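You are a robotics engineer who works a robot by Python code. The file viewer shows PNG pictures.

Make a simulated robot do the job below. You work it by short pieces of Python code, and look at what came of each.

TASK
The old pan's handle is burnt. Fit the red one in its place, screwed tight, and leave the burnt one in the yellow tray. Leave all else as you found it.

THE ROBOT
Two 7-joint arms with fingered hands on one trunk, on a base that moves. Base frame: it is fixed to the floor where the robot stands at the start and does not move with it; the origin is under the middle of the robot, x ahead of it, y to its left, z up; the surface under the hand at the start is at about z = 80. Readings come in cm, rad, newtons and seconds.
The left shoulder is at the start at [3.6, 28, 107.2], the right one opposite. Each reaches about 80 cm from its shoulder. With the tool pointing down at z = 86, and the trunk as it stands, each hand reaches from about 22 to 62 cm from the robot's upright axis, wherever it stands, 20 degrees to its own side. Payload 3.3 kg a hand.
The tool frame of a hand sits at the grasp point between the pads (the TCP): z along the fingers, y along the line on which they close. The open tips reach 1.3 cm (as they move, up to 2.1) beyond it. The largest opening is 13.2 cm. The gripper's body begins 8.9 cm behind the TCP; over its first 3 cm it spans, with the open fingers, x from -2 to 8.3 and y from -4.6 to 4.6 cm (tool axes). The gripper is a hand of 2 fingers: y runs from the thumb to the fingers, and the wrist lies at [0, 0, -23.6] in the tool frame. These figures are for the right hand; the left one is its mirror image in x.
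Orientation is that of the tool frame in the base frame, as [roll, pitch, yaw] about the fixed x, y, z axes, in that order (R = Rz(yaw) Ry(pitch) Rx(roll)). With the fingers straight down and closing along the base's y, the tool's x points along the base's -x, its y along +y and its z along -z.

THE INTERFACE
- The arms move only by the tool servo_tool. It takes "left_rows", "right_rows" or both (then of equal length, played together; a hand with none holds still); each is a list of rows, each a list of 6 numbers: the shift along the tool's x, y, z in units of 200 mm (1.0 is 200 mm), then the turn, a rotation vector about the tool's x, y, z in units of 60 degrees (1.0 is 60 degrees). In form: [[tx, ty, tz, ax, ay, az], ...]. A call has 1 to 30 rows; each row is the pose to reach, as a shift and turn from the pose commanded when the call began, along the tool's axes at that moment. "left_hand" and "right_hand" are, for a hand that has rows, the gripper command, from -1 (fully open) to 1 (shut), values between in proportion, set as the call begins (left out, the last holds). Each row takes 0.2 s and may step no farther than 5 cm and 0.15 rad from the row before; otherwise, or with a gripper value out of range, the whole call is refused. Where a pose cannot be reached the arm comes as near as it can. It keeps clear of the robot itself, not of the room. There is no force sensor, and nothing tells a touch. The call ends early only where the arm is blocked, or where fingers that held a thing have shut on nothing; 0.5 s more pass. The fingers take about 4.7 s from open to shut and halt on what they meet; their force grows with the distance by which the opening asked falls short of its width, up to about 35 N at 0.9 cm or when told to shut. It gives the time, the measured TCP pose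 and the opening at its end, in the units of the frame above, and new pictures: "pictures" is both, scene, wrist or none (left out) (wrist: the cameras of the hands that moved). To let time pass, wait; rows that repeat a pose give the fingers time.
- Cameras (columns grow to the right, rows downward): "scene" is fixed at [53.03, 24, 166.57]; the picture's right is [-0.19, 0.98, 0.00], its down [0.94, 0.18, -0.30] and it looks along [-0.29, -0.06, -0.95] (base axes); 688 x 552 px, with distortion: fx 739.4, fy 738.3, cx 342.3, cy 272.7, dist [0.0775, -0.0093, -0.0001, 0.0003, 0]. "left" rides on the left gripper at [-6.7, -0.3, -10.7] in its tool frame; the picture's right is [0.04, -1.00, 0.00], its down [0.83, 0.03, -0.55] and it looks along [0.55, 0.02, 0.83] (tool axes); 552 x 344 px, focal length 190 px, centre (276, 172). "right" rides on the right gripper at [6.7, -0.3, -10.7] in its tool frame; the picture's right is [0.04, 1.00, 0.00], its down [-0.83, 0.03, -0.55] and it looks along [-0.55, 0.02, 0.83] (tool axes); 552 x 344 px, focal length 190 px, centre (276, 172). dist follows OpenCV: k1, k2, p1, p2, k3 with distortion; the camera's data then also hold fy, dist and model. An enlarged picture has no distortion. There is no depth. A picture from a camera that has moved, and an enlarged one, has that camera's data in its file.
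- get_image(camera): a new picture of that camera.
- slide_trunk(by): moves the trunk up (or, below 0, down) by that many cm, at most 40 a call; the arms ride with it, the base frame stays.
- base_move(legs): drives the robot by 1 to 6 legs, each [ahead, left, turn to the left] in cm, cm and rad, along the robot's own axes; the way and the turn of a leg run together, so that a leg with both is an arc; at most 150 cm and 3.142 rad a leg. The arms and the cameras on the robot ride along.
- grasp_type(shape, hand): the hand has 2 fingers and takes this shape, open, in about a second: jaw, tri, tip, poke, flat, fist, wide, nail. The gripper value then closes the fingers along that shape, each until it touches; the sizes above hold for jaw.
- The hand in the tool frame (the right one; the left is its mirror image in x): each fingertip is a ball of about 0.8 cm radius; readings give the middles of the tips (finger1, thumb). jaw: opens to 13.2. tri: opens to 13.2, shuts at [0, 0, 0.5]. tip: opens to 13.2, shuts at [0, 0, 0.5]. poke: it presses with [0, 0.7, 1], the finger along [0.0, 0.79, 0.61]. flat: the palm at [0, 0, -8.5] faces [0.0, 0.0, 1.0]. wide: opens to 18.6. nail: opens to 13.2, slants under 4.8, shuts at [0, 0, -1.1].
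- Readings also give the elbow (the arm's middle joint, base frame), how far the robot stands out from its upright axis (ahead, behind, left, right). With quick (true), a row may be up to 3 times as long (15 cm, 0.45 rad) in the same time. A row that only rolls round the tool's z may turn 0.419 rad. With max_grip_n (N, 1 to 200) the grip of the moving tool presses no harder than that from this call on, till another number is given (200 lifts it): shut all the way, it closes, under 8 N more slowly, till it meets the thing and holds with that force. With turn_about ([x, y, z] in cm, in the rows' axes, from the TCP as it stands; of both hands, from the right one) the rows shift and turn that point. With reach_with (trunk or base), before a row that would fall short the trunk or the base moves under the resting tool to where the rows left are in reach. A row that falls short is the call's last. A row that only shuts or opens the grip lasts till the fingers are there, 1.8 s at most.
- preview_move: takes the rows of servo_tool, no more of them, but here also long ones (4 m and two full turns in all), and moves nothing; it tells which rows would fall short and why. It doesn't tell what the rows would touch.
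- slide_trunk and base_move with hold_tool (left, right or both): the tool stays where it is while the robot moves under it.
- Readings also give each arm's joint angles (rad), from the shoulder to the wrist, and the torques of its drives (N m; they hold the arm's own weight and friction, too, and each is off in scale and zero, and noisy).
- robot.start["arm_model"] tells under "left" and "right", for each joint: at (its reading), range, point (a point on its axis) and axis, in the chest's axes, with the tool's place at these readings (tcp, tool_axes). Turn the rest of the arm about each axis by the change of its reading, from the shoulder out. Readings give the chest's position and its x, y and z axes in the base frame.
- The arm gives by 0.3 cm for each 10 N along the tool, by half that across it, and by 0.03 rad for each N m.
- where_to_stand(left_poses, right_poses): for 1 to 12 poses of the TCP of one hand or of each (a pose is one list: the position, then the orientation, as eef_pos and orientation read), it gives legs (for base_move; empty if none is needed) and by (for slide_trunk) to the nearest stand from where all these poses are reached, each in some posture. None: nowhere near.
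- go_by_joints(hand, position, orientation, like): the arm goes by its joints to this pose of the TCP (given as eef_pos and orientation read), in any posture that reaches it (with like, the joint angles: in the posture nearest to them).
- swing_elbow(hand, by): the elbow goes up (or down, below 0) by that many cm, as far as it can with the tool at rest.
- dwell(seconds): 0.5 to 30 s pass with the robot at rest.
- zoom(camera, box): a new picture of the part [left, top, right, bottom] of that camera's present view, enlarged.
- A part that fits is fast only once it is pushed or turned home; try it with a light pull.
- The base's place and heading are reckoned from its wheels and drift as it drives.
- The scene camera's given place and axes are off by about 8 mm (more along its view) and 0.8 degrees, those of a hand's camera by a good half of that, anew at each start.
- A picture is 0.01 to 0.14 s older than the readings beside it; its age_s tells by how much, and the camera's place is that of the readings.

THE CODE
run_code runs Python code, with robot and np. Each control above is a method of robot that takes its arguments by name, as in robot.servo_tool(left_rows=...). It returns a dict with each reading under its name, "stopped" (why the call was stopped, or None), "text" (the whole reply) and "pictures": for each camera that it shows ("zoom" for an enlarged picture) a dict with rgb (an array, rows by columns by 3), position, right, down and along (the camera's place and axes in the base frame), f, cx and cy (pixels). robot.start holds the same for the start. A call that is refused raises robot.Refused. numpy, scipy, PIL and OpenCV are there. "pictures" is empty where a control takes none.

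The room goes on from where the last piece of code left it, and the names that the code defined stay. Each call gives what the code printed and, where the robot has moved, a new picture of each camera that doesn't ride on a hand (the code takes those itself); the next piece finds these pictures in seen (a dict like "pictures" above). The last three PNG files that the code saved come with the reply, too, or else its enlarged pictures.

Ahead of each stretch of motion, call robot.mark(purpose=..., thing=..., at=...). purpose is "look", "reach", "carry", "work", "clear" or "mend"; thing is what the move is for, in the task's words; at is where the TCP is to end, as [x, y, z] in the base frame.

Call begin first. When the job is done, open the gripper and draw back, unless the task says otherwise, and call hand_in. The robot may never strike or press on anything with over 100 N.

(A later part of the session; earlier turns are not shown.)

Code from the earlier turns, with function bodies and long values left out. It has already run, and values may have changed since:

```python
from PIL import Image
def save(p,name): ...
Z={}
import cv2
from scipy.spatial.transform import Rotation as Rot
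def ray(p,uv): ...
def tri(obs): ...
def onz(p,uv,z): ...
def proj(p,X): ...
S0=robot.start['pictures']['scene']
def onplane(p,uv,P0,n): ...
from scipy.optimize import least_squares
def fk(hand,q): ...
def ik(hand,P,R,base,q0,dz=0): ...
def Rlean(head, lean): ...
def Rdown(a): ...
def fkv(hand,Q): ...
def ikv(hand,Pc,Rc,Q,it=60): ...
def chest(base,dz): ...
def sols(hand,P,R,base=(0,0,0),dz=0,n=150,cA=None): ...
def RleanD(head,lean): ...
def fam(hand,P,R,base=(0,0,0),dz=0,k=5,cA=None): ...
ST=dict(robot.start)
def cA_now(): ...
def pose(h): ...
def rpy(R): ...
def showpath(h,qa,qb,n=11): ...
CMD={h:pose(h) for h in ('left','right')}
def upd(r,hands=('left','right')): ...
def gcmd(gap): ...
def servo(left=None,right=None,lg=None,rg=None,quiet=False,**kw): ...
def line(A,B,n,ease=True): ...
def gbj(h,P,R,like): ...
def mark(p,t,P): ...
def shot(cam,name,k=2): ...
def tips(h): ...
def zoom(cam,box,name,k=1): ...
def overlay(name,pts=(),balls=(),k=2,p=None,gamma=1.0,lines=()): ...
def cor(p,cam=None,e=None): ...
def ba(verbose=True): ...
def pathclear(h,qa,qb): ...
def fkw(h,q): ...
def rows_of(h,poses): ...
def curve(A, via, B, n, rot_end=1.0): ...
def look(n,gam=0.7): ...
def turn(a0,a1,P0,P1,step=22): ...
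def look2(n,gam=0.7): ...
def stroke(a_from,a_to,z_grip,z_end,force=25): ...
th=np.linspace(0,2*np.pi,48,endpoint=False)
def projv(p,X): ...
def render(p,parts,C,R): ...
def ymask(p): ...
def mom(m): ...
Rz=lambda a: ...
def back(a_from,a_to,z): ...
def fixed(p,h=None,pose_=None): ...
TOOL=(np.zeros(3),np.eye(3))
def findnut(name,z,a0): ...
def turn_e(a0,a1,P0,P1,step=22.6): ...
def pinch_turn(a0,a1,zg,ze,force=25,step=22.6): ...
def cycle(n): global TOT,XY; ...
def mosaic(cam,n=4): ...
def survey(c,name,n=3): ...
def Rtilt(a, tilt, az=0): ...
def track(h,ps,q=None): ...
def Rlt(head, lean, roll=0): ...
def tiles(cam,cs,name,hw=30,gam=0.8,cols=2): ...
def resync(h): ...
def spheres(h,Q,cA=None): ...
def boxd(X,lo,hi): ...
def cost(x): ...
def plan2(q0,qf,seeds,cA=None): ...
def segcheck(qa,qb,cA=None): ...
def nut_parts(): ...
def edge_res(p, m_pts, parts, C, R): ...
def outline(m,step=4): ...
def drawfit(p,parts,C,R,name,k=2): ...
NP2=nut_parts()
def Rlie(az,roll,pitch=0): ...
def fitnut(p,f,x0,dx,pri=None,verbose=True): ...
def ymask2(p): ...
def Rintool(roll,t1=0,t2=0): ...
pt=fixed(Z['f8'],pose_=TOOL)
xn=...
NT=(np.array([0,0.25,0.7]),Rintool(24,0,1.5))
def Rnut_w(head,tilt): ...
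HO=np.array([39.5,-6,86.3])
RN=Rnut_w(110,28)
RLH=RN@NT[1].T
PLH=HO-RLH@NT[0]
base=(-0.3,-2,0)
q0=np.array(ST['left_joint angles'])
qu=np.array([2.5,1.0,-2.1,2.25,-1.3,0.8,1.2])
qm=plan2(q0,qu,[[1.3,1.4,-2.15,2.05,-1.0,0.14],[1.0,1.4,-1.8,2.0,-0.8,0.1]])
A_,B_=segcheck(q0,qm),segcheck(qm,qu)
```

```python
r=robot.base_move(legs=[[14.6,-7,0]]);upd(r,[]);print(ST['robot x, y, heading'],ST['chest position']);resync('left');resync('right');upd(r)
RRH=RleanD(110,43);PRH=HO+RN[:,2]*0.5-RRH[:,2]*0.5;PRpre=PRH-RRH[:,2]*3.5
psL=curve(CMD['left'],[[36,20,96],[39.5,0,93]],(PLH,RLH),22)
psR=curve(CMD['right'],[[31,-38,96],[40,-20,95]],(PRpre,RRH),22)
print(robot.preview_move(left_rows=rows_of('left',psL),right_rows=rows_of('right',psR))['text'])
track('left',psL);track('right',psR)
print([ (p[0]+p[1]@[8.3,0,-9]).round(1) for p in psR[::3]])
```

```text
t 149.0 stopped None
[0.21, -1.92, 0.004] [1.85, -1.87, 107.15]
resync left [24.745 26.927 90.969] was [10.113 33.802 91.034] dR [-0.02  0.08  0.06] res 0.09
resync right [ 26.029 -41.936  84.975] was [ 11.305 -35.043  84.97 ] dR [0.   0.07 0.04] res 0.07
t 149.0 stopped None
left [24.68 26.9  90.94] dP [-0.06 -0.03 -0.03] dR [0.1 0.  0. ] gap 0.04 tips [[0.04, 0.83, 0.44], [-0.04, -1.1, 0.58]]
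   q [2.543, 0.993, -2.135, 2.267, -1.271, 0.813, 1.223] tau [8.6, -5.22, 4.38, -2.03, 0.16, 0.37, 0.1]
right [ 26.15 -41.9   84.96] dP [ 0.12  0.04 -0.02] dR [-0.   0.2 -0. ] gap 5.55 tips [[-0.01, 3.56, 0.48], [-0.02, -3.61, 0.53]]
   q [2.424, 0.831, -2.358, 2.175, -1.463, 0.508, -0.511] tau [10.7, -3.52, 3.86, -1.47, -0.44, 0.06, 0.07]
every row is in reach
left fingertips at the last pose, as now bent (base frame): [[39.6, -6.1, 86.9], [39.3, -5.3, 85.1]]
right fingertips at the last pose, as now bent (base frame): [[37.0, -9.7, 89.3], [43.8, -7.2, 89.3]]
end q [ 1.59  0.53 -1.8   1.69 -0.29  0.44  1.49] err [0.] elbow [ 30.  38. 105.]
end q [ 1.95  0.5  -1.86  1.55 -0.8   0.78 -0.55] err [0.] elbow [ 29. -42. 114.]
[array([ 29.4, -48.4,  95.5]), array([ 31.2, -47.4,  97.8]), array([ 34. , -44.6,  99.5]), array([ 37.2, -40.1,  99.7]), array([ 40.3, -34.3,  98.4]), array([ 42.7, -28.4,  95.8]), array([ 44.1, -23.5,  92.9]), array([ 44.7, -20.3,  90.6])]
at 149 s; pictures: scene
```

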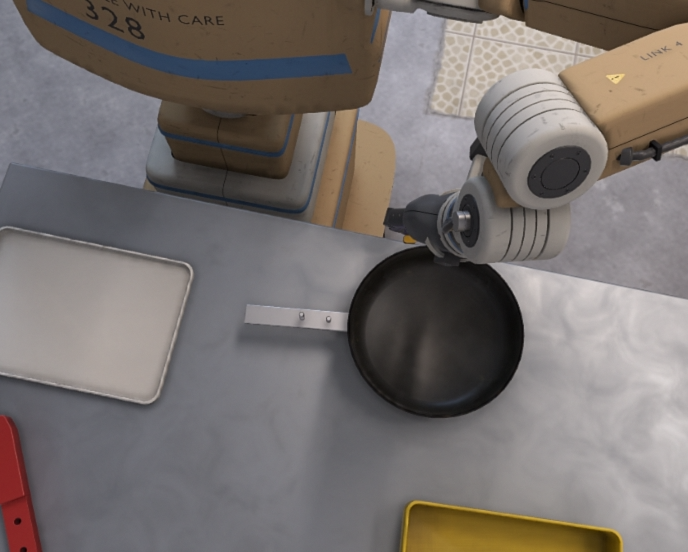

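```python
r=servo(left=psL,right=psR,rg=4.6)
def zat(cam,X,name,hw=30,k=1):
    if cam=='scene':c=proj(cor({k_:v for k_,v in S0.items() if k_!='dist'},'scene'),X);W,H=688,552
    else:c=proj(fixed({'f':190.2,'cx':276.,'cy':172.},cam),X);W,H=552,344
    hh=hw*H/W;c=np.clip(c,[hw,hh],[W-hw,H-hh]);p=zoom(cam,[c[0]-hw,c[1]-hh,c[0]+hw,c[1]+hh],name,k)
    q=cor(p) if cam=='scene' else fixed(p);q['cmd']=dict(CMD);Z[name+'c']=q;return q
def ctips(h):
    P,R=CMD[h];return [P+R@np.array(t) for t in ST[h+'_fingertips']]
pr=zat('right',HO,'h1r',46);drawfit(pr,NP2,HO,RN,'h1r')
ps_=zat('scene',HO,'h1s',57);drawfit(ps_,NP2,HO,RN,'h1s')
pl=zat('left',HO,'h1l',90);overlay('h1l',balls=ctips('right'),p=pl,gamma=0.75)
```

```text
t 154.4 stopped None
left [39.54 -5.39 86.32] dP [ 0.01 -0.13 -0.06] dR [-0.1  0.1 -0. ] gap 0.04 tips [[0.04, 0.83, 0.44], [-0.04, -1.1, 0.58]]
   q [1.587, 0.527, -1.785, 1.703, -0.297, 0.424, 1.491] tau [13.95, -0.72, 6.48, -0.01, 1.31, 0.35, 0.05]
right [40.44 -8.45 89.67] dP [-0.07  0.33  0.  ] dR [ 0.1 -0.2  0. ] gap 4.69 tips [[0.04, 3.12, 0.43], [0.0, -3.22, 0.39]]
   q [1.965, 0.513, -1.887, 1.578, -0.749, 0.777, -0.525] tau [15.63, 0.32, 5.29, -2.23, 0.79, 0.22, 0.02]
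at 154 s; pictures: scene, h1r.png, h1s.png, h1l.png
```

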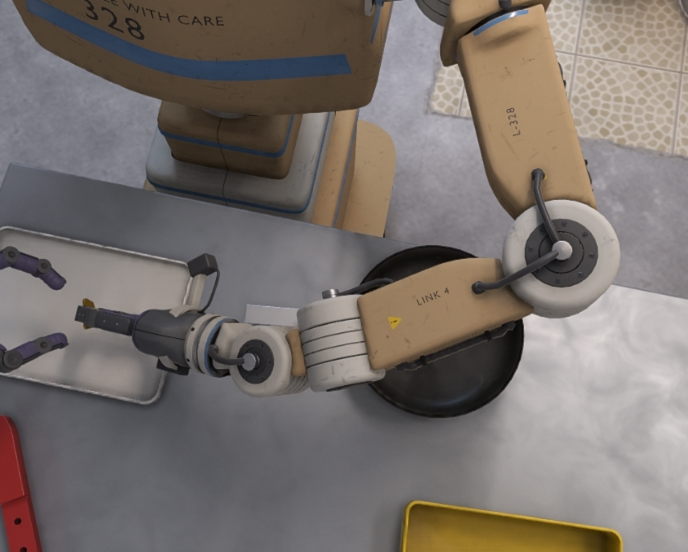

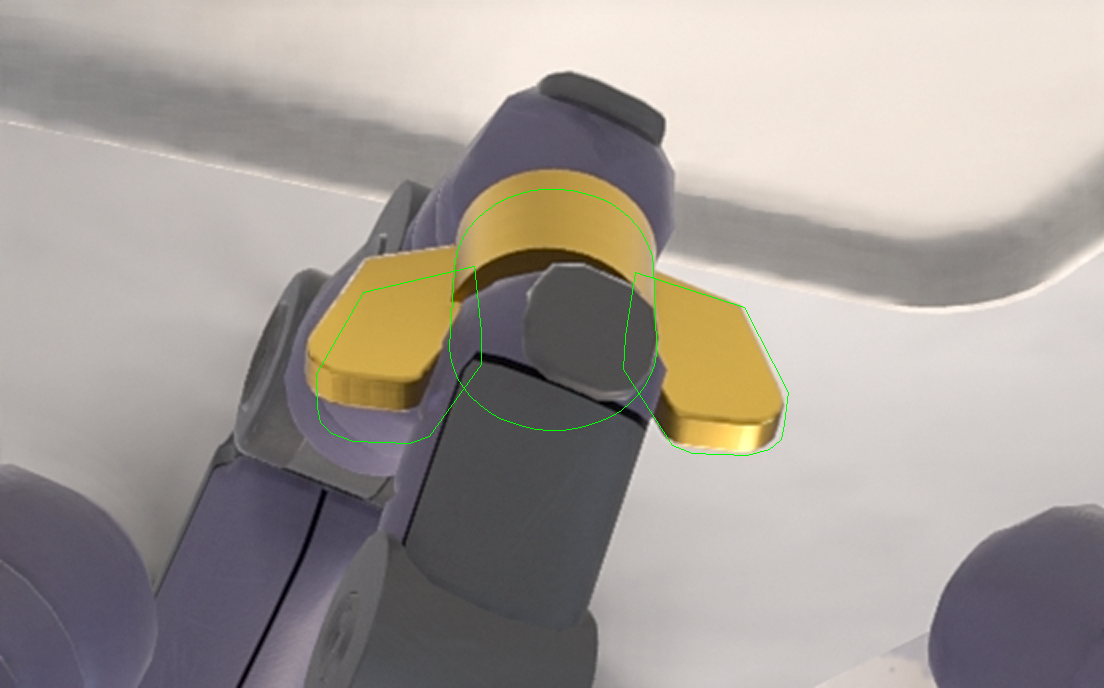

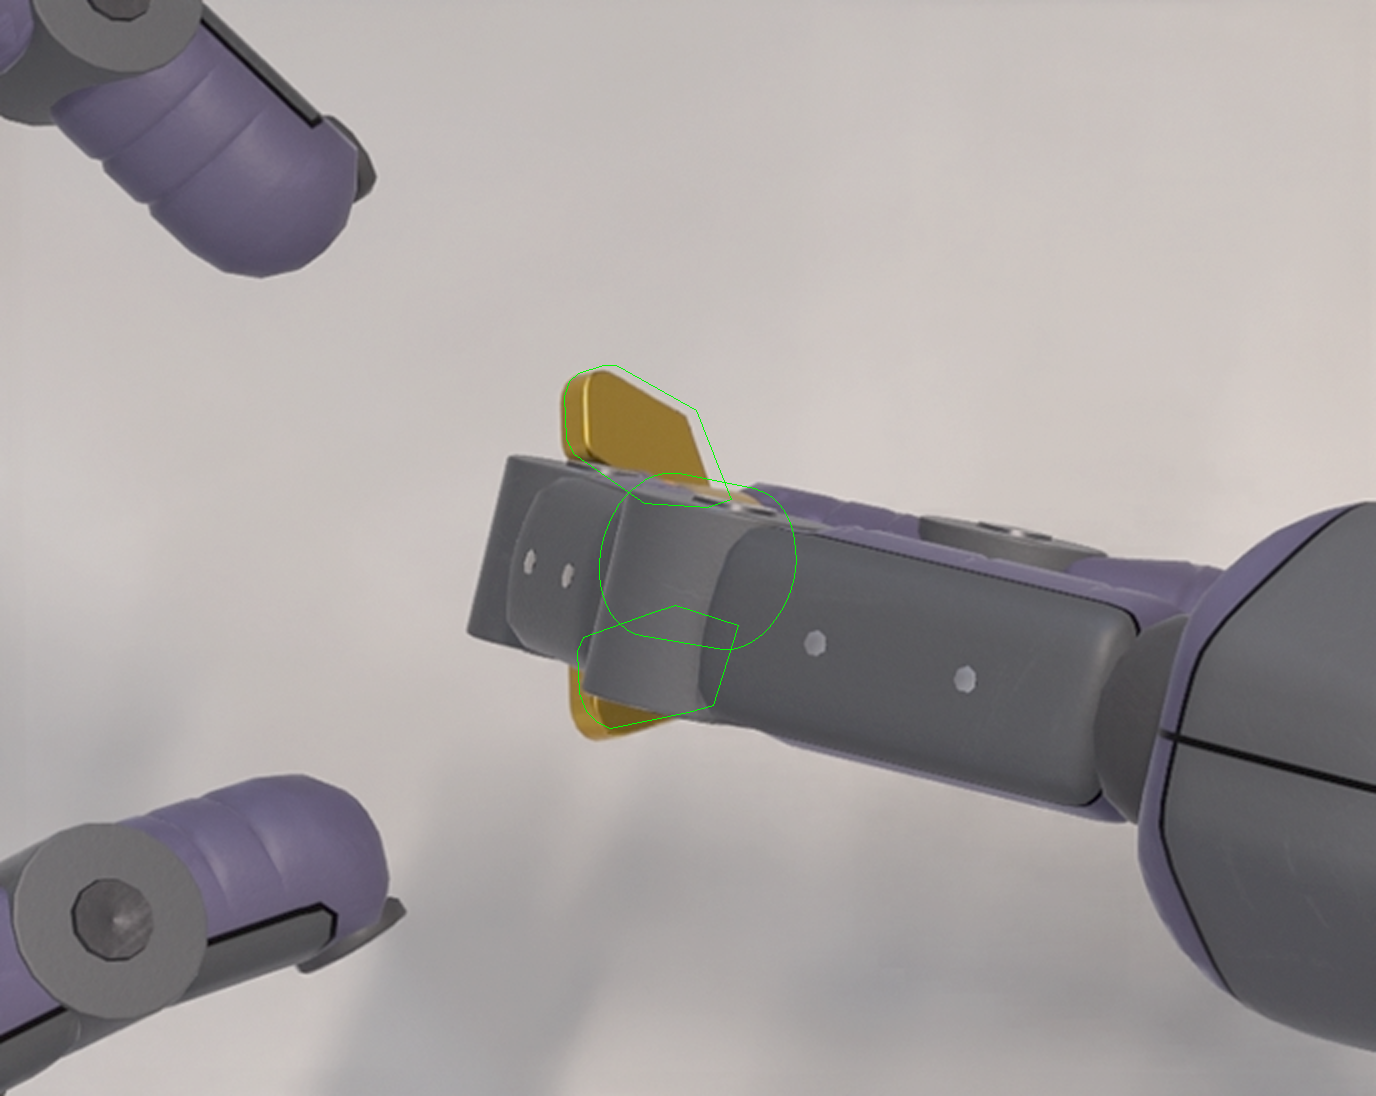

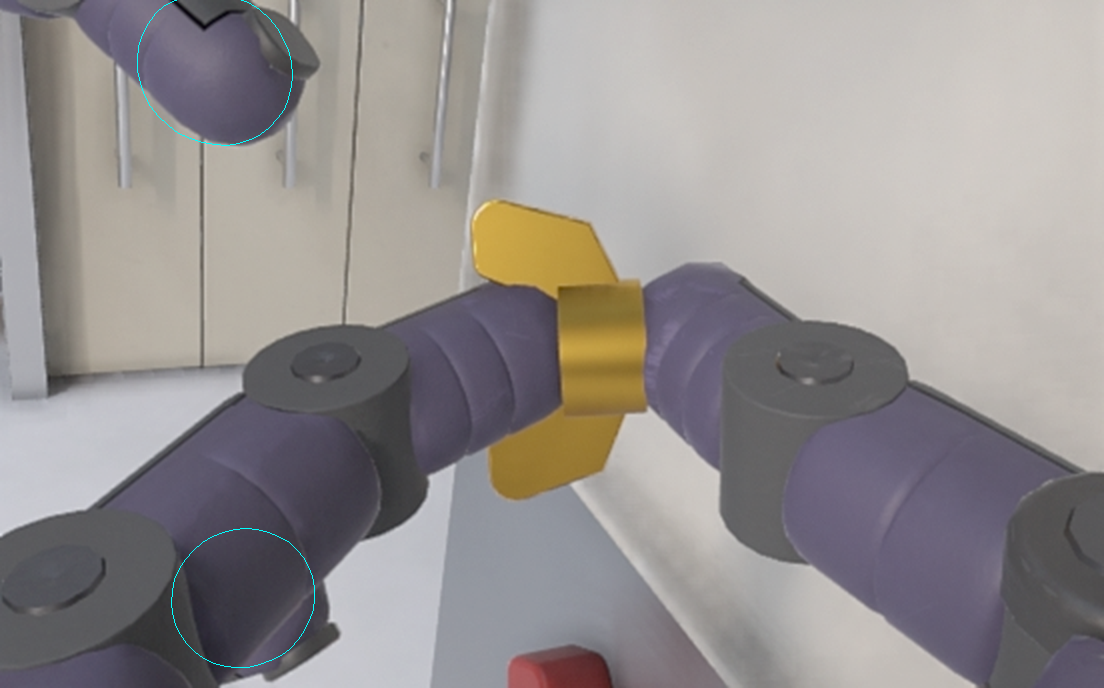

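```python
def nut_parts():
    boss=np.array([[0.74*np.cos(t),0.74*np.sin(t),z] for t in th for z in (-0.9,0)])
    prof=[(0.6,0.15),(1.375,0.52),(1.645,1.45),(1.625,1.62),(1.53,1.75),(1.38,1.8),(0.99,1.8),(0.85,1.72),(0.51,0.9)]
    return [boss]+[np.array([[x,s*r,h-0.9] for r,h in prof for x in (-0.14,0.14)]) for s in (1,-1)]
NP2=nut_parts();NP=NP2
def ol(p,excl=None,purple=True):
    m=ymask2(p);o=np.vstack([c[::3,0]+0.5 for c in cv2.findContours(m,cv2.RETR_EXTERNAL,cv2.CHAIN_APPROX_NONE)[0]])
    hsv=cv2.cvtColor(cv2.GaussianBlur(p['rgb'],(3,3),0),cv2.COLOR_RGB2HSV)
    pur=cv2.morphologyEx(((hsv[...,0]>112)&(hsv[...,0]<160)&(hsv[...,1]>50)).astype(np.uint8),cv2.MORPH_OPEN,np.ones((7,7),np.uint8));pur=cv2.dilate(pur,np.ones((15,15),np.uint8))*int(purple)
    for a,b,rr in (excl or []):cv2.line(pur,a,b,1,2*rr)
    return o[(pur[o[:,1].astype(int),o[:,0].astype(int)]==0)&(o[:,0]>2)&(o[:,1]>2)&(o[:,0]<m.shape[1]-2)&(o[:,1]<m.shape[0]-2)]
def fit6(views,C,R,sig=(.5,.5,.5,10,10,10),parts=None):
    parts=parts or NP2
    f=lambda x:(C+x[:3],R@Rot.from_rotvec(np.radians(x[3:])).as_matrix())
    def res(x):return np.concatenate([edge_res(p,o,parts,*f(x)) for p,o in views]+[np.repeat(x/np.array(sig),9)])
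    dx=[.01]*3+[.4]*3
    s=least_squares(res,np.zeros(6),x_scale=np.array(dx)*10,jac=lambda x:np.array([(res(x+d)-res(x-d))/2/d.max() for d in np.diag(dx)]).T,loss='soft_l1')
    print('fit',s.x,round(s.cost,1),[len(o) for p,o in views]);return f(s.x)
pl=zat('left',HO,'h1l',46)
CN,RN2=fit6([(pl,ol(pl)),(pr,ol(pr,[((277,187),(245,280),60)],False))],HO,RN)
drawfit(pr,NP2,CN,RN2,'h1r',1);drawfit(pl,NP2,CN,RN2,'h1l',1)
RRH=RN2@RN.T@RleanD(110,43);PRH=CN+RN2[:,2]*0.5-RRH[:,2]*0.6
print(CN,RN2,PRH)
r=servo(right=line(CMD['right'],(PRH,RRH),6),rg=4.2)
pr=zat('right',CN,'h2r',60);overlay('h2r',[CN+RN2@[0,s,0.55] for s in (1.645,-1.645)],ctips('right'),p=pr,gamma=.75)
pl=zat('left',CN,'h2l',90);overlay('h2l',[CN+RN2@[0,s,0.55] for s in (1.645,-1.645)],ctips('right'),p=pl,gamma=.75)
ps_=zat('scene',CN,'h2s',57)
```

```text
fit [ 0.074 -0.066 -0.097  2.738 -0.663 -3.268] 514.9 [163, 179]
[39.574 -6.066 86.203] [[-0.246 -0.946  0.209]
 [ 0.843 -0.315 -0.435]
 [ 0.478  0.069  0.876]] [39.837 -6.667 87.074]
t 156.7 stopped None
right [39.84 -6.77 87.19] dP [ 0.   -0.1   0.12] dR [0.1 0.1 0.2] gap 4.12 tips [[-0.07, 2.77, 0.49], [0.03, -3.01, 0.53]]
   q [1.89, 0.457, -1.878, 1.543, -0.738, 0.754, -0.471] tau [15.14, 0.57, 5.62, -1.79, 0.82, 0.17, 0.04]
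at 157 s; pictures: scene, h2r.png, h2l.png, h2s.png
```

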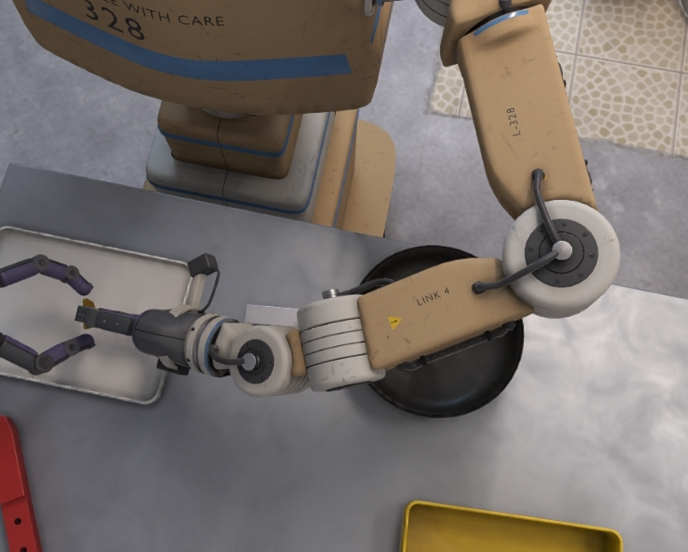

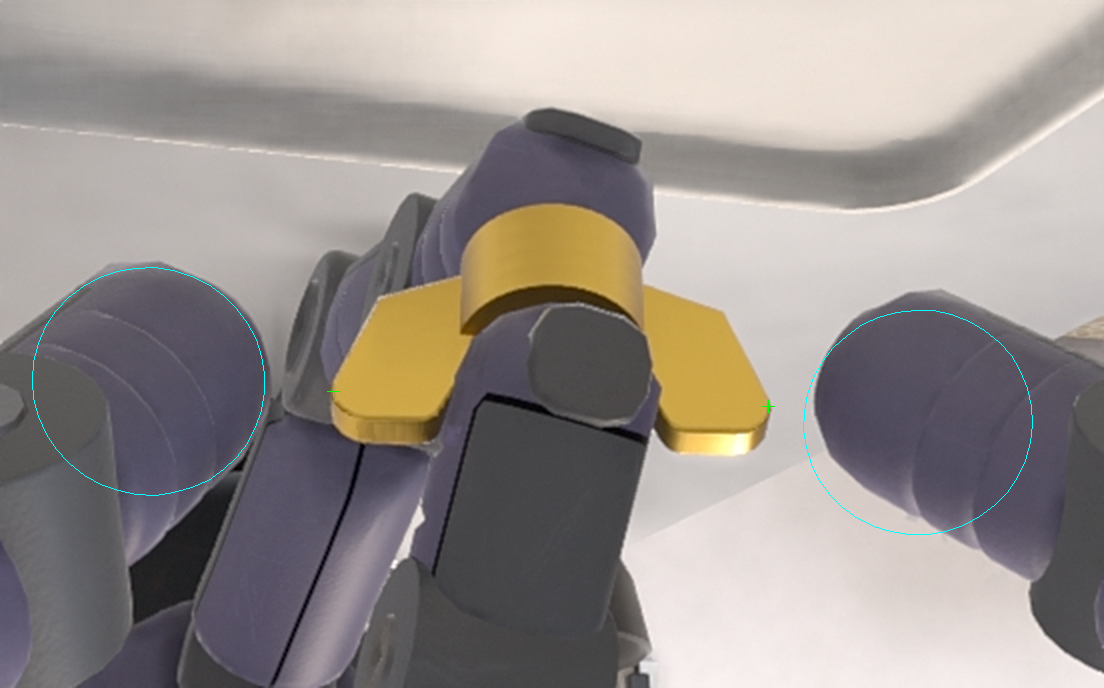

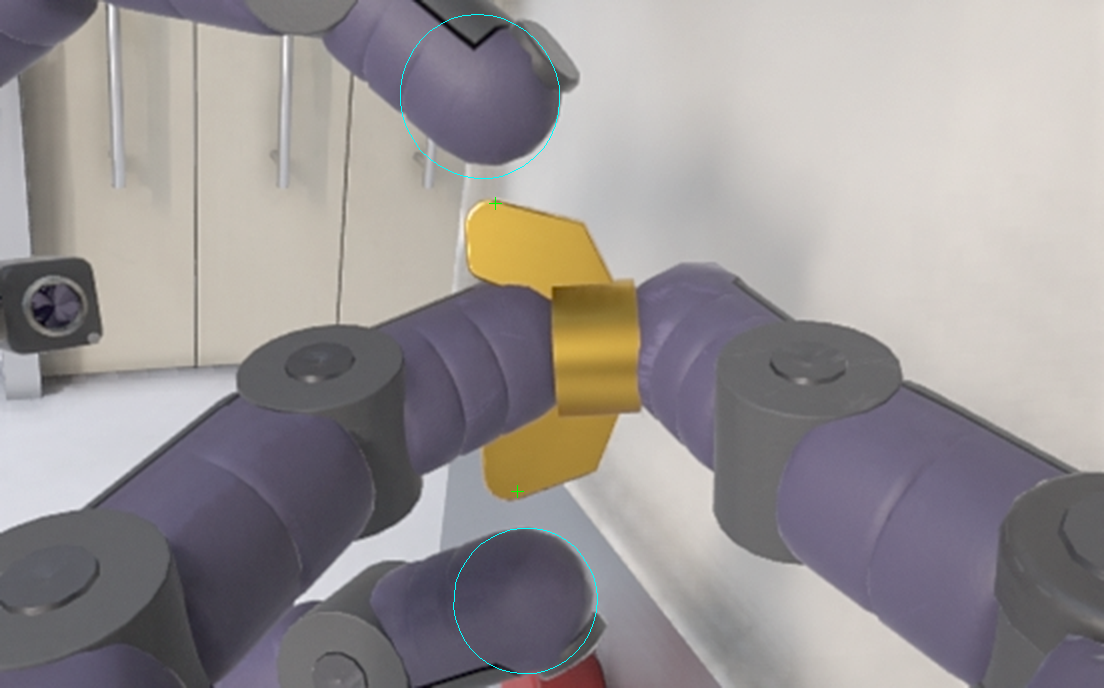

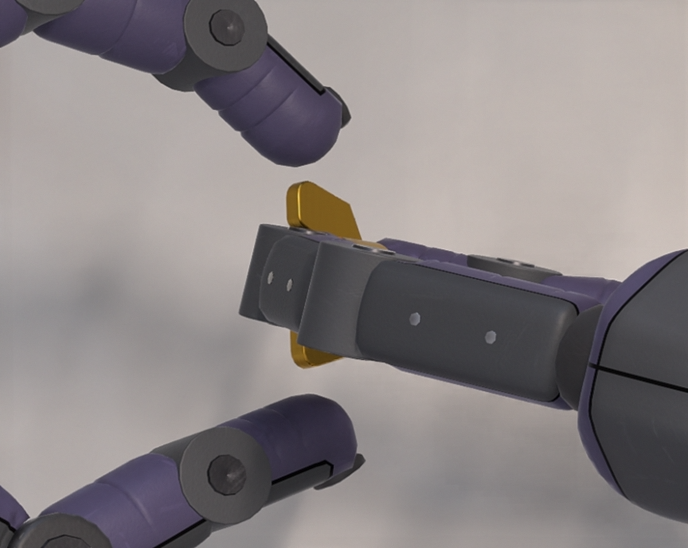

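```python
PRH=PRH+0.08*RN2[:,0]-0.04*RN2[:,2]
r=servo(right=[(PRH,RRH)]*5,rg=0,max_grip_n=4)
def look3(n,X,hw=(60,60,57)):
    a=zat('left',X,n+'_l',hw[0]);b=zat('right',X,n+'_r',hw[1]);c=zat('scene',X,n+'_s',hw[2])
    g=lambda x:(255*(x/255.)**.75).astype('uint8')
    im=Image.new('RGB',(552+688,688));im.paste(Image.fromarray(g(a['rgb'])),(0,0));im.paste(Image.fromarray(g(b['rgb'])),(0,344));im.paste(Image.fromarray(g(c['rgb'])),(552,0))
    import os
    for s in '_l','_r','_s':os.remove(n+s+'.png')
    im.save(n+'.png');return a,b,c
_=look3('h3',CN)
```

```text
t 158.4 stopped None
right [39.9  -6.78 87.16] dP [ 0.09 -0.2   0.08] dR [0.1 0.1 0.2] gap 2.76 tips [[-0.07, 2.29, 0.59], [0.07, -2.27, 0.5]]
   q [1.888, 0.457, -1.876, 1.546, -0.737, 0.75, -0.469] tau [15.93, 0.69, 5.68, -2.02, 0.96, 0.22, 0.01]
at 158 s; pictures: scene, h3.png
```

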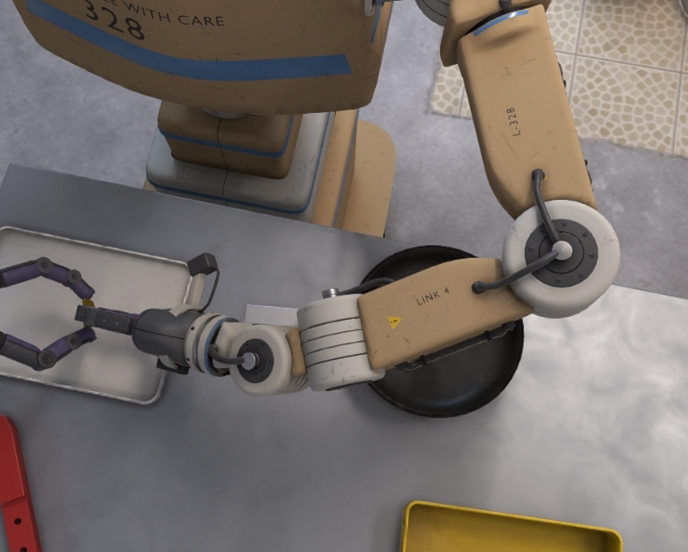

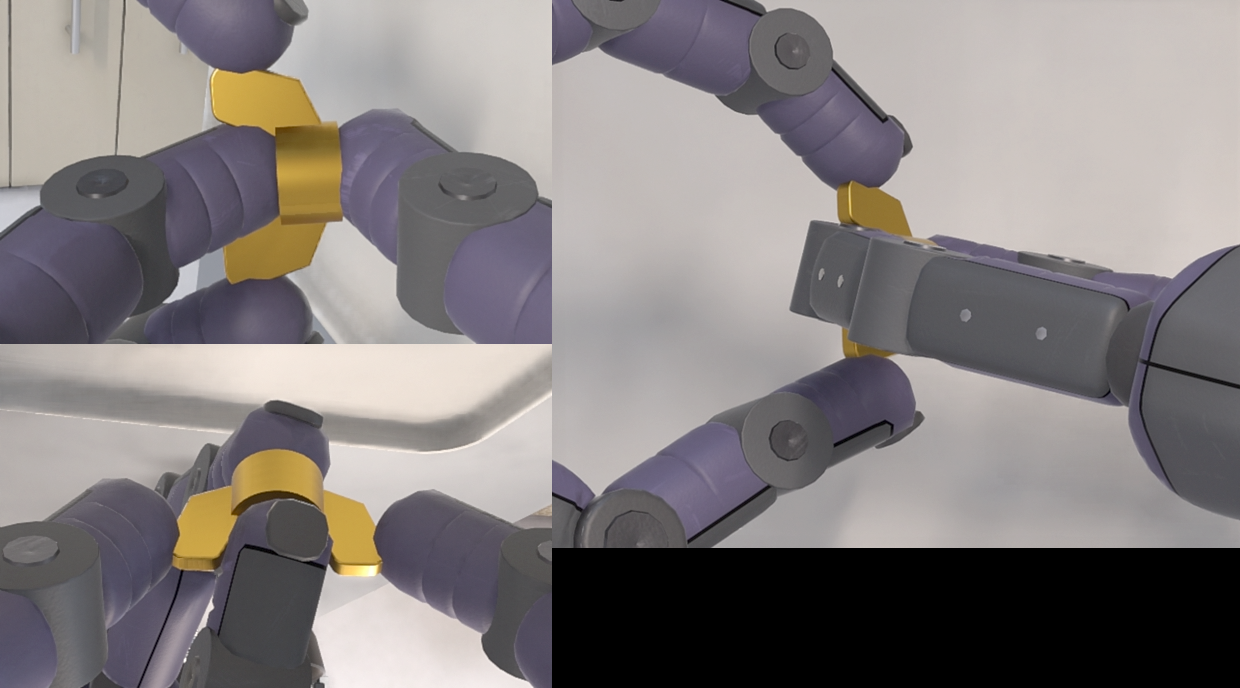

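```python
r=servo(left=[CMD['left']],lg=1.9);upd(r,['right'])
_=look3('h4',CN)
```

```text
t 159.7 stopped None
left [39.41 -5.41 86.37] dP [-0.12 -0.15 -0.01] dR [-0.1  0.1 -0. ] gap 1.9 tips [[0.01, 1.74, 0.55], [-0.04, -1.83, 0.52]]
   q [1.587, 0.527, -1.784, 1.707, -0.297, 0.421, 1.491] tau [14.42, -0.51, 6.39, 0.19, 1.32, 0.24, 0.07]
t 159.7 stopped None
right [39.92 -6.77 87.17] dP [ 0.11 -0.19  0.09] dR [0.1 0.1 0.2] gap 2.76 tips [[-0.07, 2.29, 0.59], [0.07, -2.27, 0.5]]
   q [1.888, 0.457, -1.876, 1.546, -0.737, 0.75, -0.469] tau [15.79, 0.08, 5.87, -1.44, 0.8, 0.25, 0.05]
at 160 s; pictures: scene, h4.png
```

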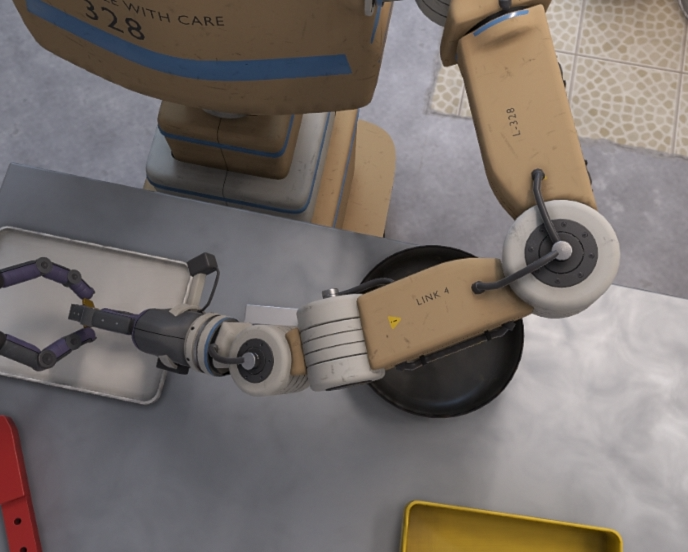

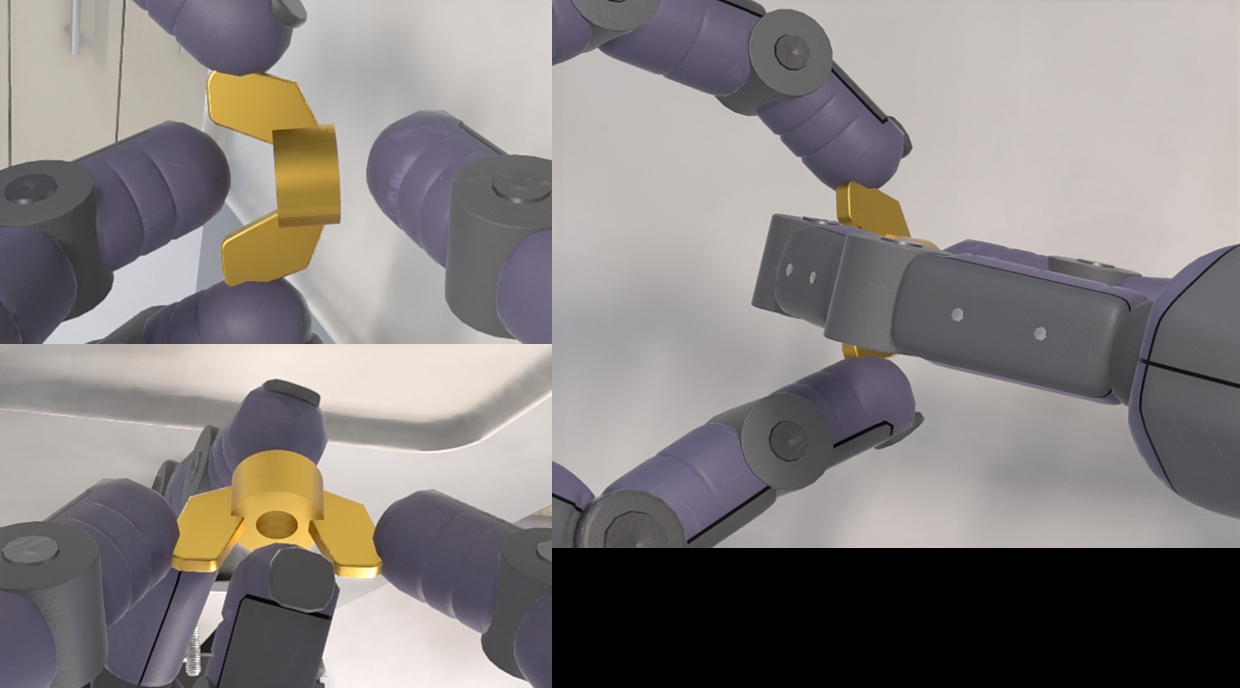

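```python
r=servo(left=line(CMD['left'],(PLH-RLH[:,2]*8+[1,0,0.5],RLH),8))
a,b,c=look3('h5',CN,(46,46,57))
CN3,RN3=fit6([(a,ol(a,purple=True)),(b,ol(b)),(c,ol(c))],CN,RN2)
for v in (a,b,c):fit6([(v,ol(v))],CN3,RN3,sig=(.1,.1,.1,3,3,3))
for P in ([36,-2.2,82.3],[38,-2.2,82.3],[34,-2.2,82.3]):
    print(P);fam('left',P,Rdown(100),cA=cA_now(),k=1);fam('right',P,RleanD(100,15),cA=cA_now(),k=1)
print([onz(cor(S0,'scene'),uv,81.5) for uv in [(192,272),(160,395)]])
```

```text
t 161.5 stopped None
left [41.45  1.9  90.36] dP [ 0.07 -0.02  0.05] dR [-0.2  0.1 -0.1] gap 1.85 tips [[0.01, 1.74, 0.55], [-0.04, -1.83, 0.52]]
   q [1.682, 0.712, -1.756, 1.714, -0.382, 0.616, 1.473] tau [14.27, -0.86, 6.34, -0.52, 1.17, 0.37, 0.05]
fit [-0.042  0.075  0.067 -0.323  0.783 -0.772] 1184.8 [158, 219, 131]
fit [-0.021 -0.053 -0.093  0.366 -0.616 -2.317] 134.7 [158]
fit [-0.069  0.209 -0.062  0.313  0.523  0.318] 212.1 [219]
fit [ 0.009 -0.101 -0.008 -0.17   5.963  0.801] 128.7 [131]
[36, -2.2, 82.3]
       [ 2.02 -0.2  -1.85  1.44 -1.26  0.41  0.26] 0.2 [ 30.  17. 117.]
       [ 2.    0.06 -1.87  1.68 -0.99  0.34 -0.04] 0.46 [ 31. -29. 116.]
[38, -2.2, 82.3]
       [ 2.01 -0.23 -1.88  1.32 -1.27  0.44  0.16] 0.18 [ 30.  17. 116.]
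       [ 1.98  0.04 -1.88  1.58 -1.01  0.38 -0.12] 0.45 [ 31. -29. 116.]
[34, -2.2, 82.3]
       [ 2.05 -0.19 -1.85  1.55 -1.22  0.4   0.36] 0.21 [ 30.  18. 118.]
       [ 2.    0.07 -1.85  1.77 -0.99  0.3   0.03] 0.48 [ 31. -30. 117.]
[array([31.552,  2.136, 81.5  ]), array([46.129,  2.374, 81.5  ])]
at 162 s; pictures: scene, h5.png
```

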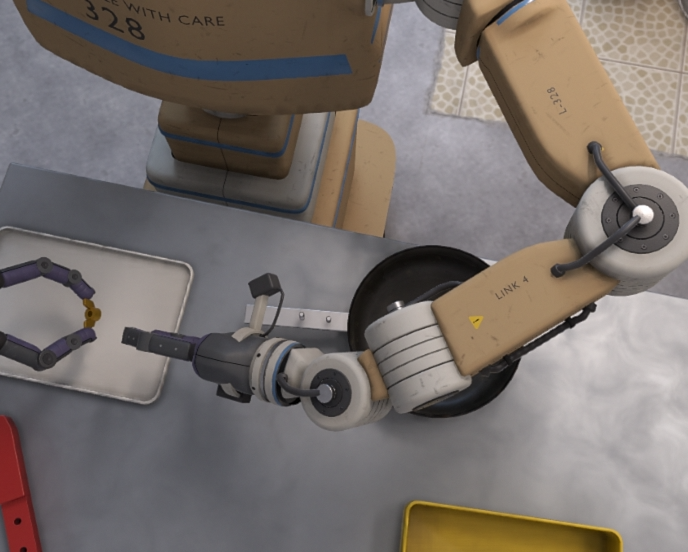

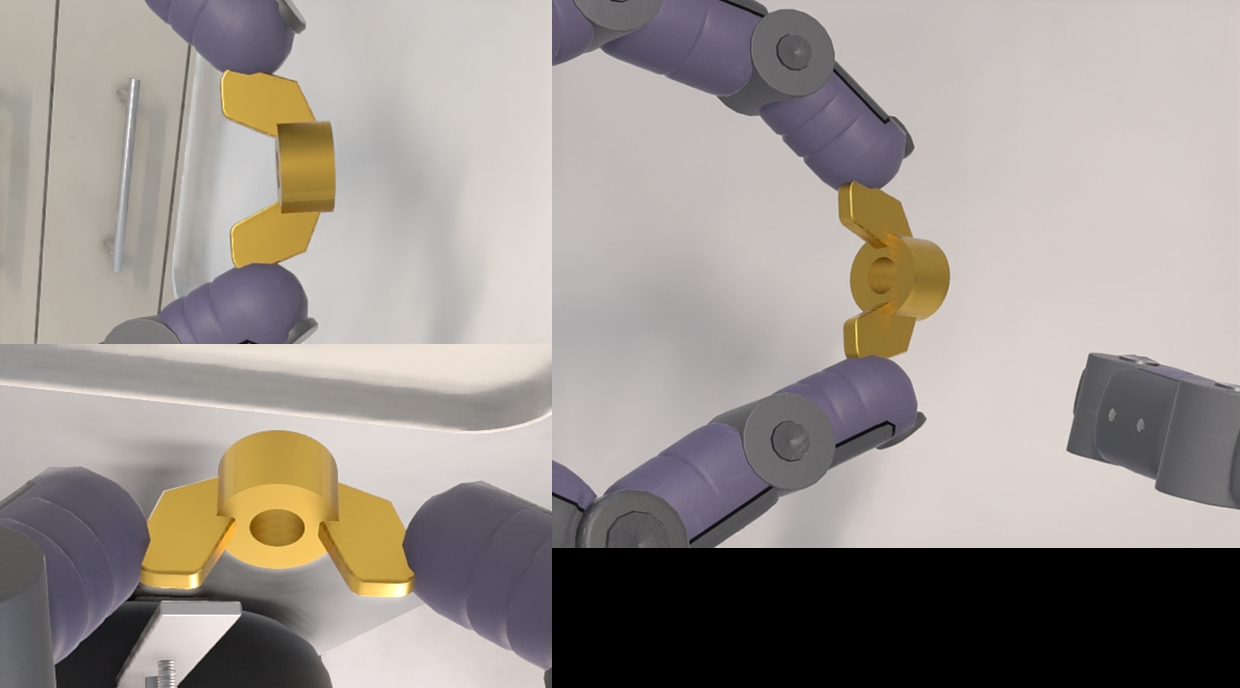

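```python
NR=(RRH.T@(CN3-PRH),RRH.T@RN3);print(NR)
RS=Rnut_w(106,0);CS=np.array([38,-2.6,80.4+0.9])
RRS=RS@NR[1].T;PRS=CS-RRS@NR[0];print(PRS,RRS[:,2])
psR=curve(CMD['right'],[[38.3,-4,86],PRS+[0,0,2.5]],(PRS+[0,0,0.3],RRS),14,rot_end=0.8)+[(PRS+[0,0,0.12],RRS),(PRS,RRS)]
psL=curve(CMD['left'],[[41,9,92]],(np.array([39,9.5,91]),Rtilt(106,8,270)),16)
t=robot.preview_move(left_rows=rows_of('left',psL),right_rows=rows_of('right',psR))['text'];print(t)
if t.startswith('every'):
    mark('mend','wing nut',PRS)
    r=servo(left=psL,right=psR)
    a,b,c=look3('h6',CS,(35,46,57))
```

```text
(array([0.089, 0.021, 1.034]), array([[-0.962, -0.011, -0.272],
       [-0.014,  1.   ,  0.006],
       [ 0.272,  0.009, -0.962]]))
[38.082 -2.78  82.319] [-0.084  0.259 -0.962]
every row is in reach
left fingertips at the last pose, as now bent (base frame): [[37.3, 8.9, 90.6], [40.8, 9.9, 90.5]]
right fingertips at the last pose, as now bent (base frame): [[35.9, -3.3, 81.7], [40.3, -2.0, 81.8]]
t 165.2 stopped None
left [39.15  9.47 91.05] dP [ 0.15 -0.03  0.05] dR [-0.1  0.2  0.1] gap 1.84 tips [[0.01, 1.74, 0.55], [-0.04, -1.83, 0.52]]
   q [2.475, 0.195, -2.241, 1.801, -0.747, 0.682, 0.377] tau [11.99, 1.1, 3.61, -3.65, 0.21, 0.07, 0.07]
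right [38.11 -2.82 82.23] dP [ 0.03 -0.04 -0.09] dR [-0.2  0.3 -0.1] gap 2.76 tips [[-0.07, 2.29, 0.59], [0.07, -2.27, 0.5]]
   q [2.026, 0.059, -1.957, 1.587, -0.916, 0.457, -0.218] tau [14.77, 2.1, 4.51, -2.09, 0.39, -0.05, 0.02]
at 165 s; pictures: scene, h6.png
```

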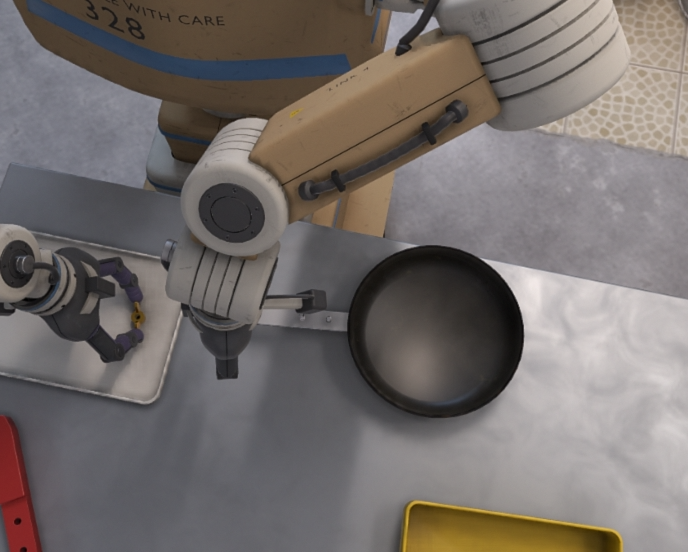

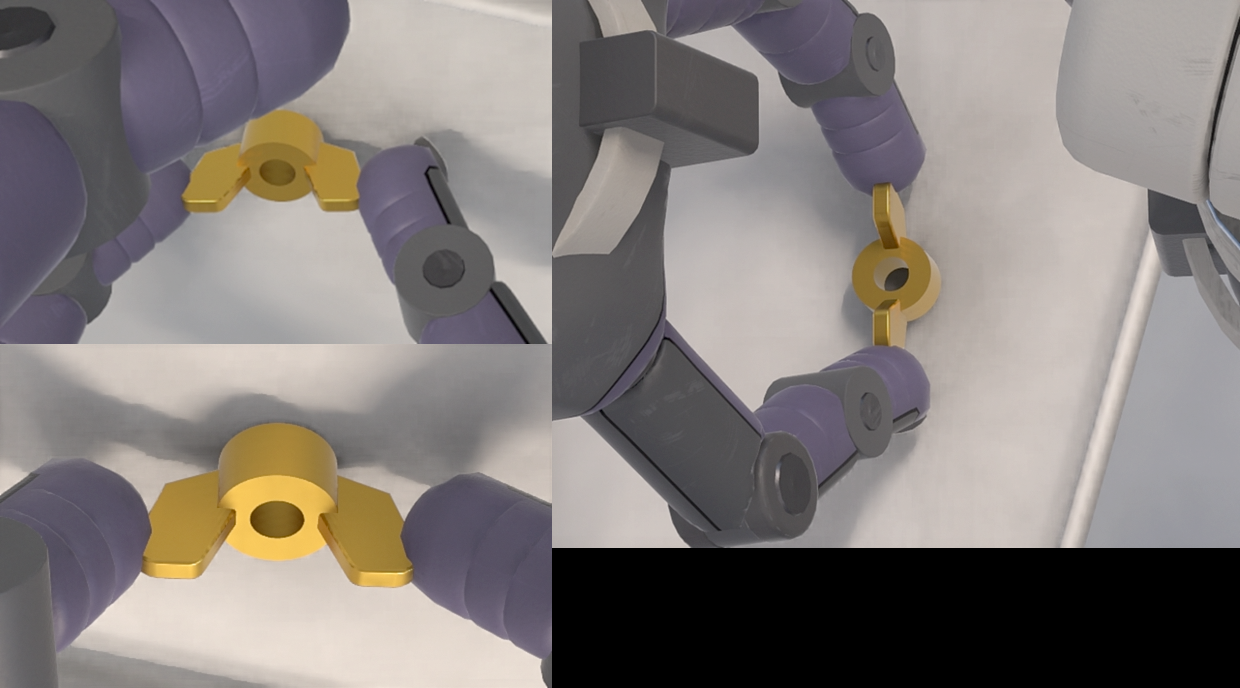

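```python
r=servo(right=[(PRS-[0,0,0.15],RRS)])
r=servo(right=[CMD['right']],rg=4.8)
a,b,c=look3('h7',CS,(35,46,57))
```

```text
t 165.6 stopped None
right [38.2  -2.81 82.26] dP [ 0.12 -0.03  0.09] dR [-0.1  0.2 -0.1] gap 2.75 tips [[-0.07, 2.29, 0.59], [0.07, -2.27, 0.5]]
   q [2.025, 0.058, -1.957, 1.585, -0.916, 0.454, -0.218] tau [14.49, 1.9, 4.37, -2.3, 0.46, -0.04, 0.01]
t 166.6 stopped None
right [38.19 -2.8  82.22] dP [ 0.11 -0.02  0.05] dR [-0.1  0.2 -0.1] gap 4.7 tips [[-0.01, 3.21, 0.58], [-0.03, -3.33, 0.59]]
   q [2.025, 0.058, -1.957, 1.585, -0.916, 0.454, -0.218] tau [15.15, 1.74, 4.59, -2.64, 0.4, 0.06, 0.02]
at 167 s; pictures: scene, h7.png
```

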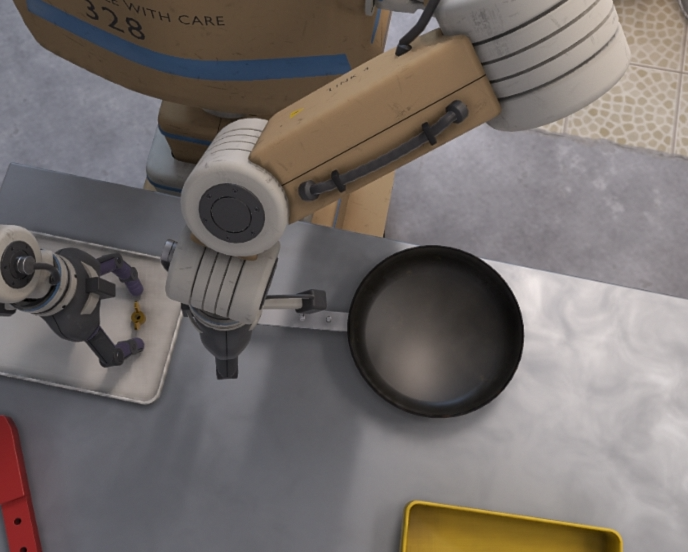

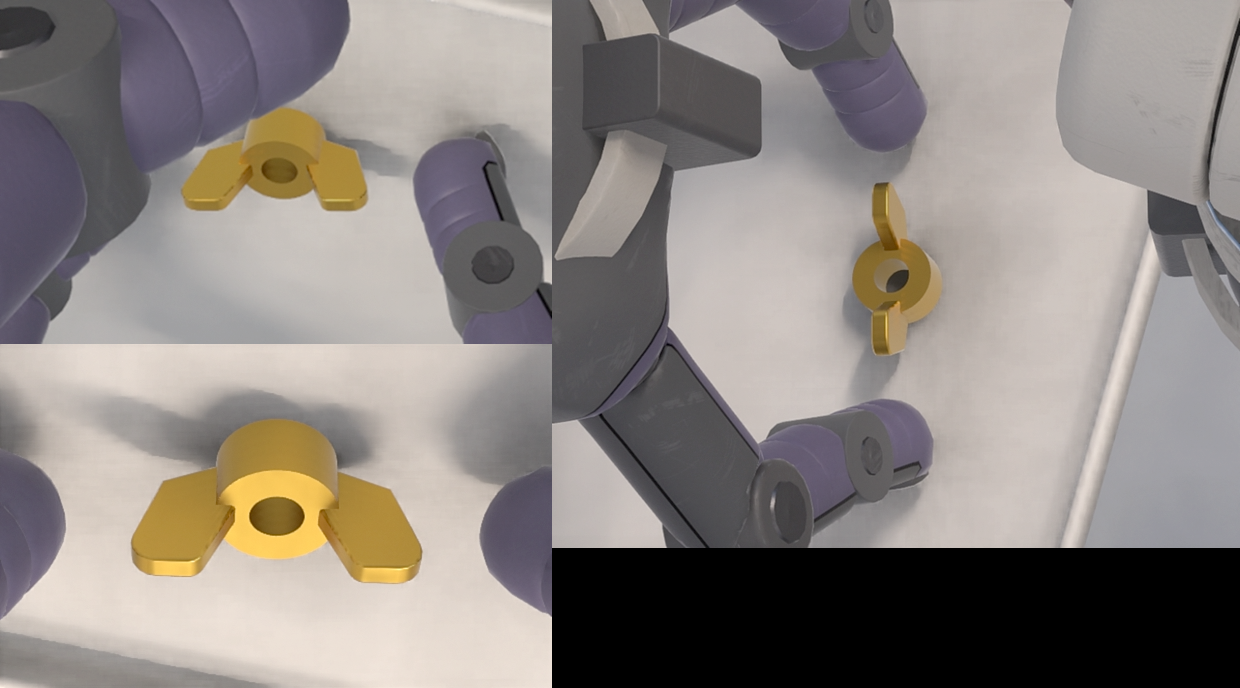

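```python
CS,RS=fit6([(a,ol(a)),(b,ol(b))],CS,RS,sig=(.5,.5,.5,.01,.01,10));hS=np.degrees(np.arctan2(RS[1,0],RS[0,0]));print(CS,hS)
RH1=np.array([61.6,-8.55,81.3]);hr=30.6;ur=np.array([np.cos(np.radians(hr)),np.sin(np.radians(hr)),0])
RRed=RleanD(hr,35);Bd=RH1-5.8*ur;Bd[2]=81.05;PRed=Bd-0.6*RRed[:,2]
P0=CMD['right'][0]
psR=curve(CMD['right'],[P0+[0.5,-1.5,7],[46,-13,90]],(PRed-RRed[:,2]*4,RRed),18)
rv=Rot.from_matrix(RRed@CMD['right'][1].T).as_rotvec()
psR=[(p,Rot.from_rotvec(rv*np.clip((i-1.5)/14,0,1)).as_matrix()@CMD['right'][1]) for i,(p,_) in enumerate(psR)]
PLn=CS+[0,0,3.0]
psL=[CMD['left']]*6+curve(CMD['left'],[CS+[0,1,8]],(PLn,Rdown(hS)),12)
t=robot.preview_move(left_rows=rows_of('left',psL+[(CS+[0,0,1],Rdown(hS))]),right_rows=rows_of('right',psR+[(PRed,RRed)]))['text'];print(t)
if t.startswith('every'):
    mark('reach','red handle',PRed)
    r=servo(left=psL,right=psR,lg=4.3,rg=4.8)
    pl=zat('left',CS,'k1l',60);drawfit(pl,NP2,CS,RS,'k1l')
    pr=zat('right',Bd+[0,0,0.3],'k1r',70);overlay('k1r',[RH1,RH1+3*ur],p=pr)
```

```text
fit [-0.03   0.089 -0.106 -0.    -0.    -0.168] 646.2 [148, 265]
[37.97  -2.511 81.194] 105.83160646764804
every row is in reach
left fingertips at the last pose, as now bent (base frame): [[36.3, -3.1, 81.7], [39.7, -2.1, 81.7]]
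right fingertips at the last pose, as now bent (base frame): [[55.0, -8.7, 81.0], [58.3, -14.4, 81.1]]
t 172.0 stopped None
left [38.04 -2.53 84.13] dP [ 0.07 -0.02 -0.06] dR [ 0.  -0.1 -0.1] gap 4.24 tips [[0.03, 2.97, 0.49], [0.04, -3.04, 0.46]]
   q [2.053, -0.239, -1.836, 1.304, -1.321, 0.469, 0.251] tau [13.67, 2.96, 4.15, -2.61, -0.07, 0.11, 0.02]
right [ 54.32 -12.69  84.99] dP [-0.02  0.16  0.17] dR [-0.1  0.2  0.3] gap 4.67 tips [[-0.01, 3.21, 0.58], [-0.03, -3.33, 0.59]]
   q [1.92, 0.419, -1.861, 1.686, -0.916, -0.183, 0.73] tau [15.81, 0.07, 5.03, -2.0, 0.63, -0.32, 0.01]
at 172 s; pictures: scene, k1l.png, k1r.png
```

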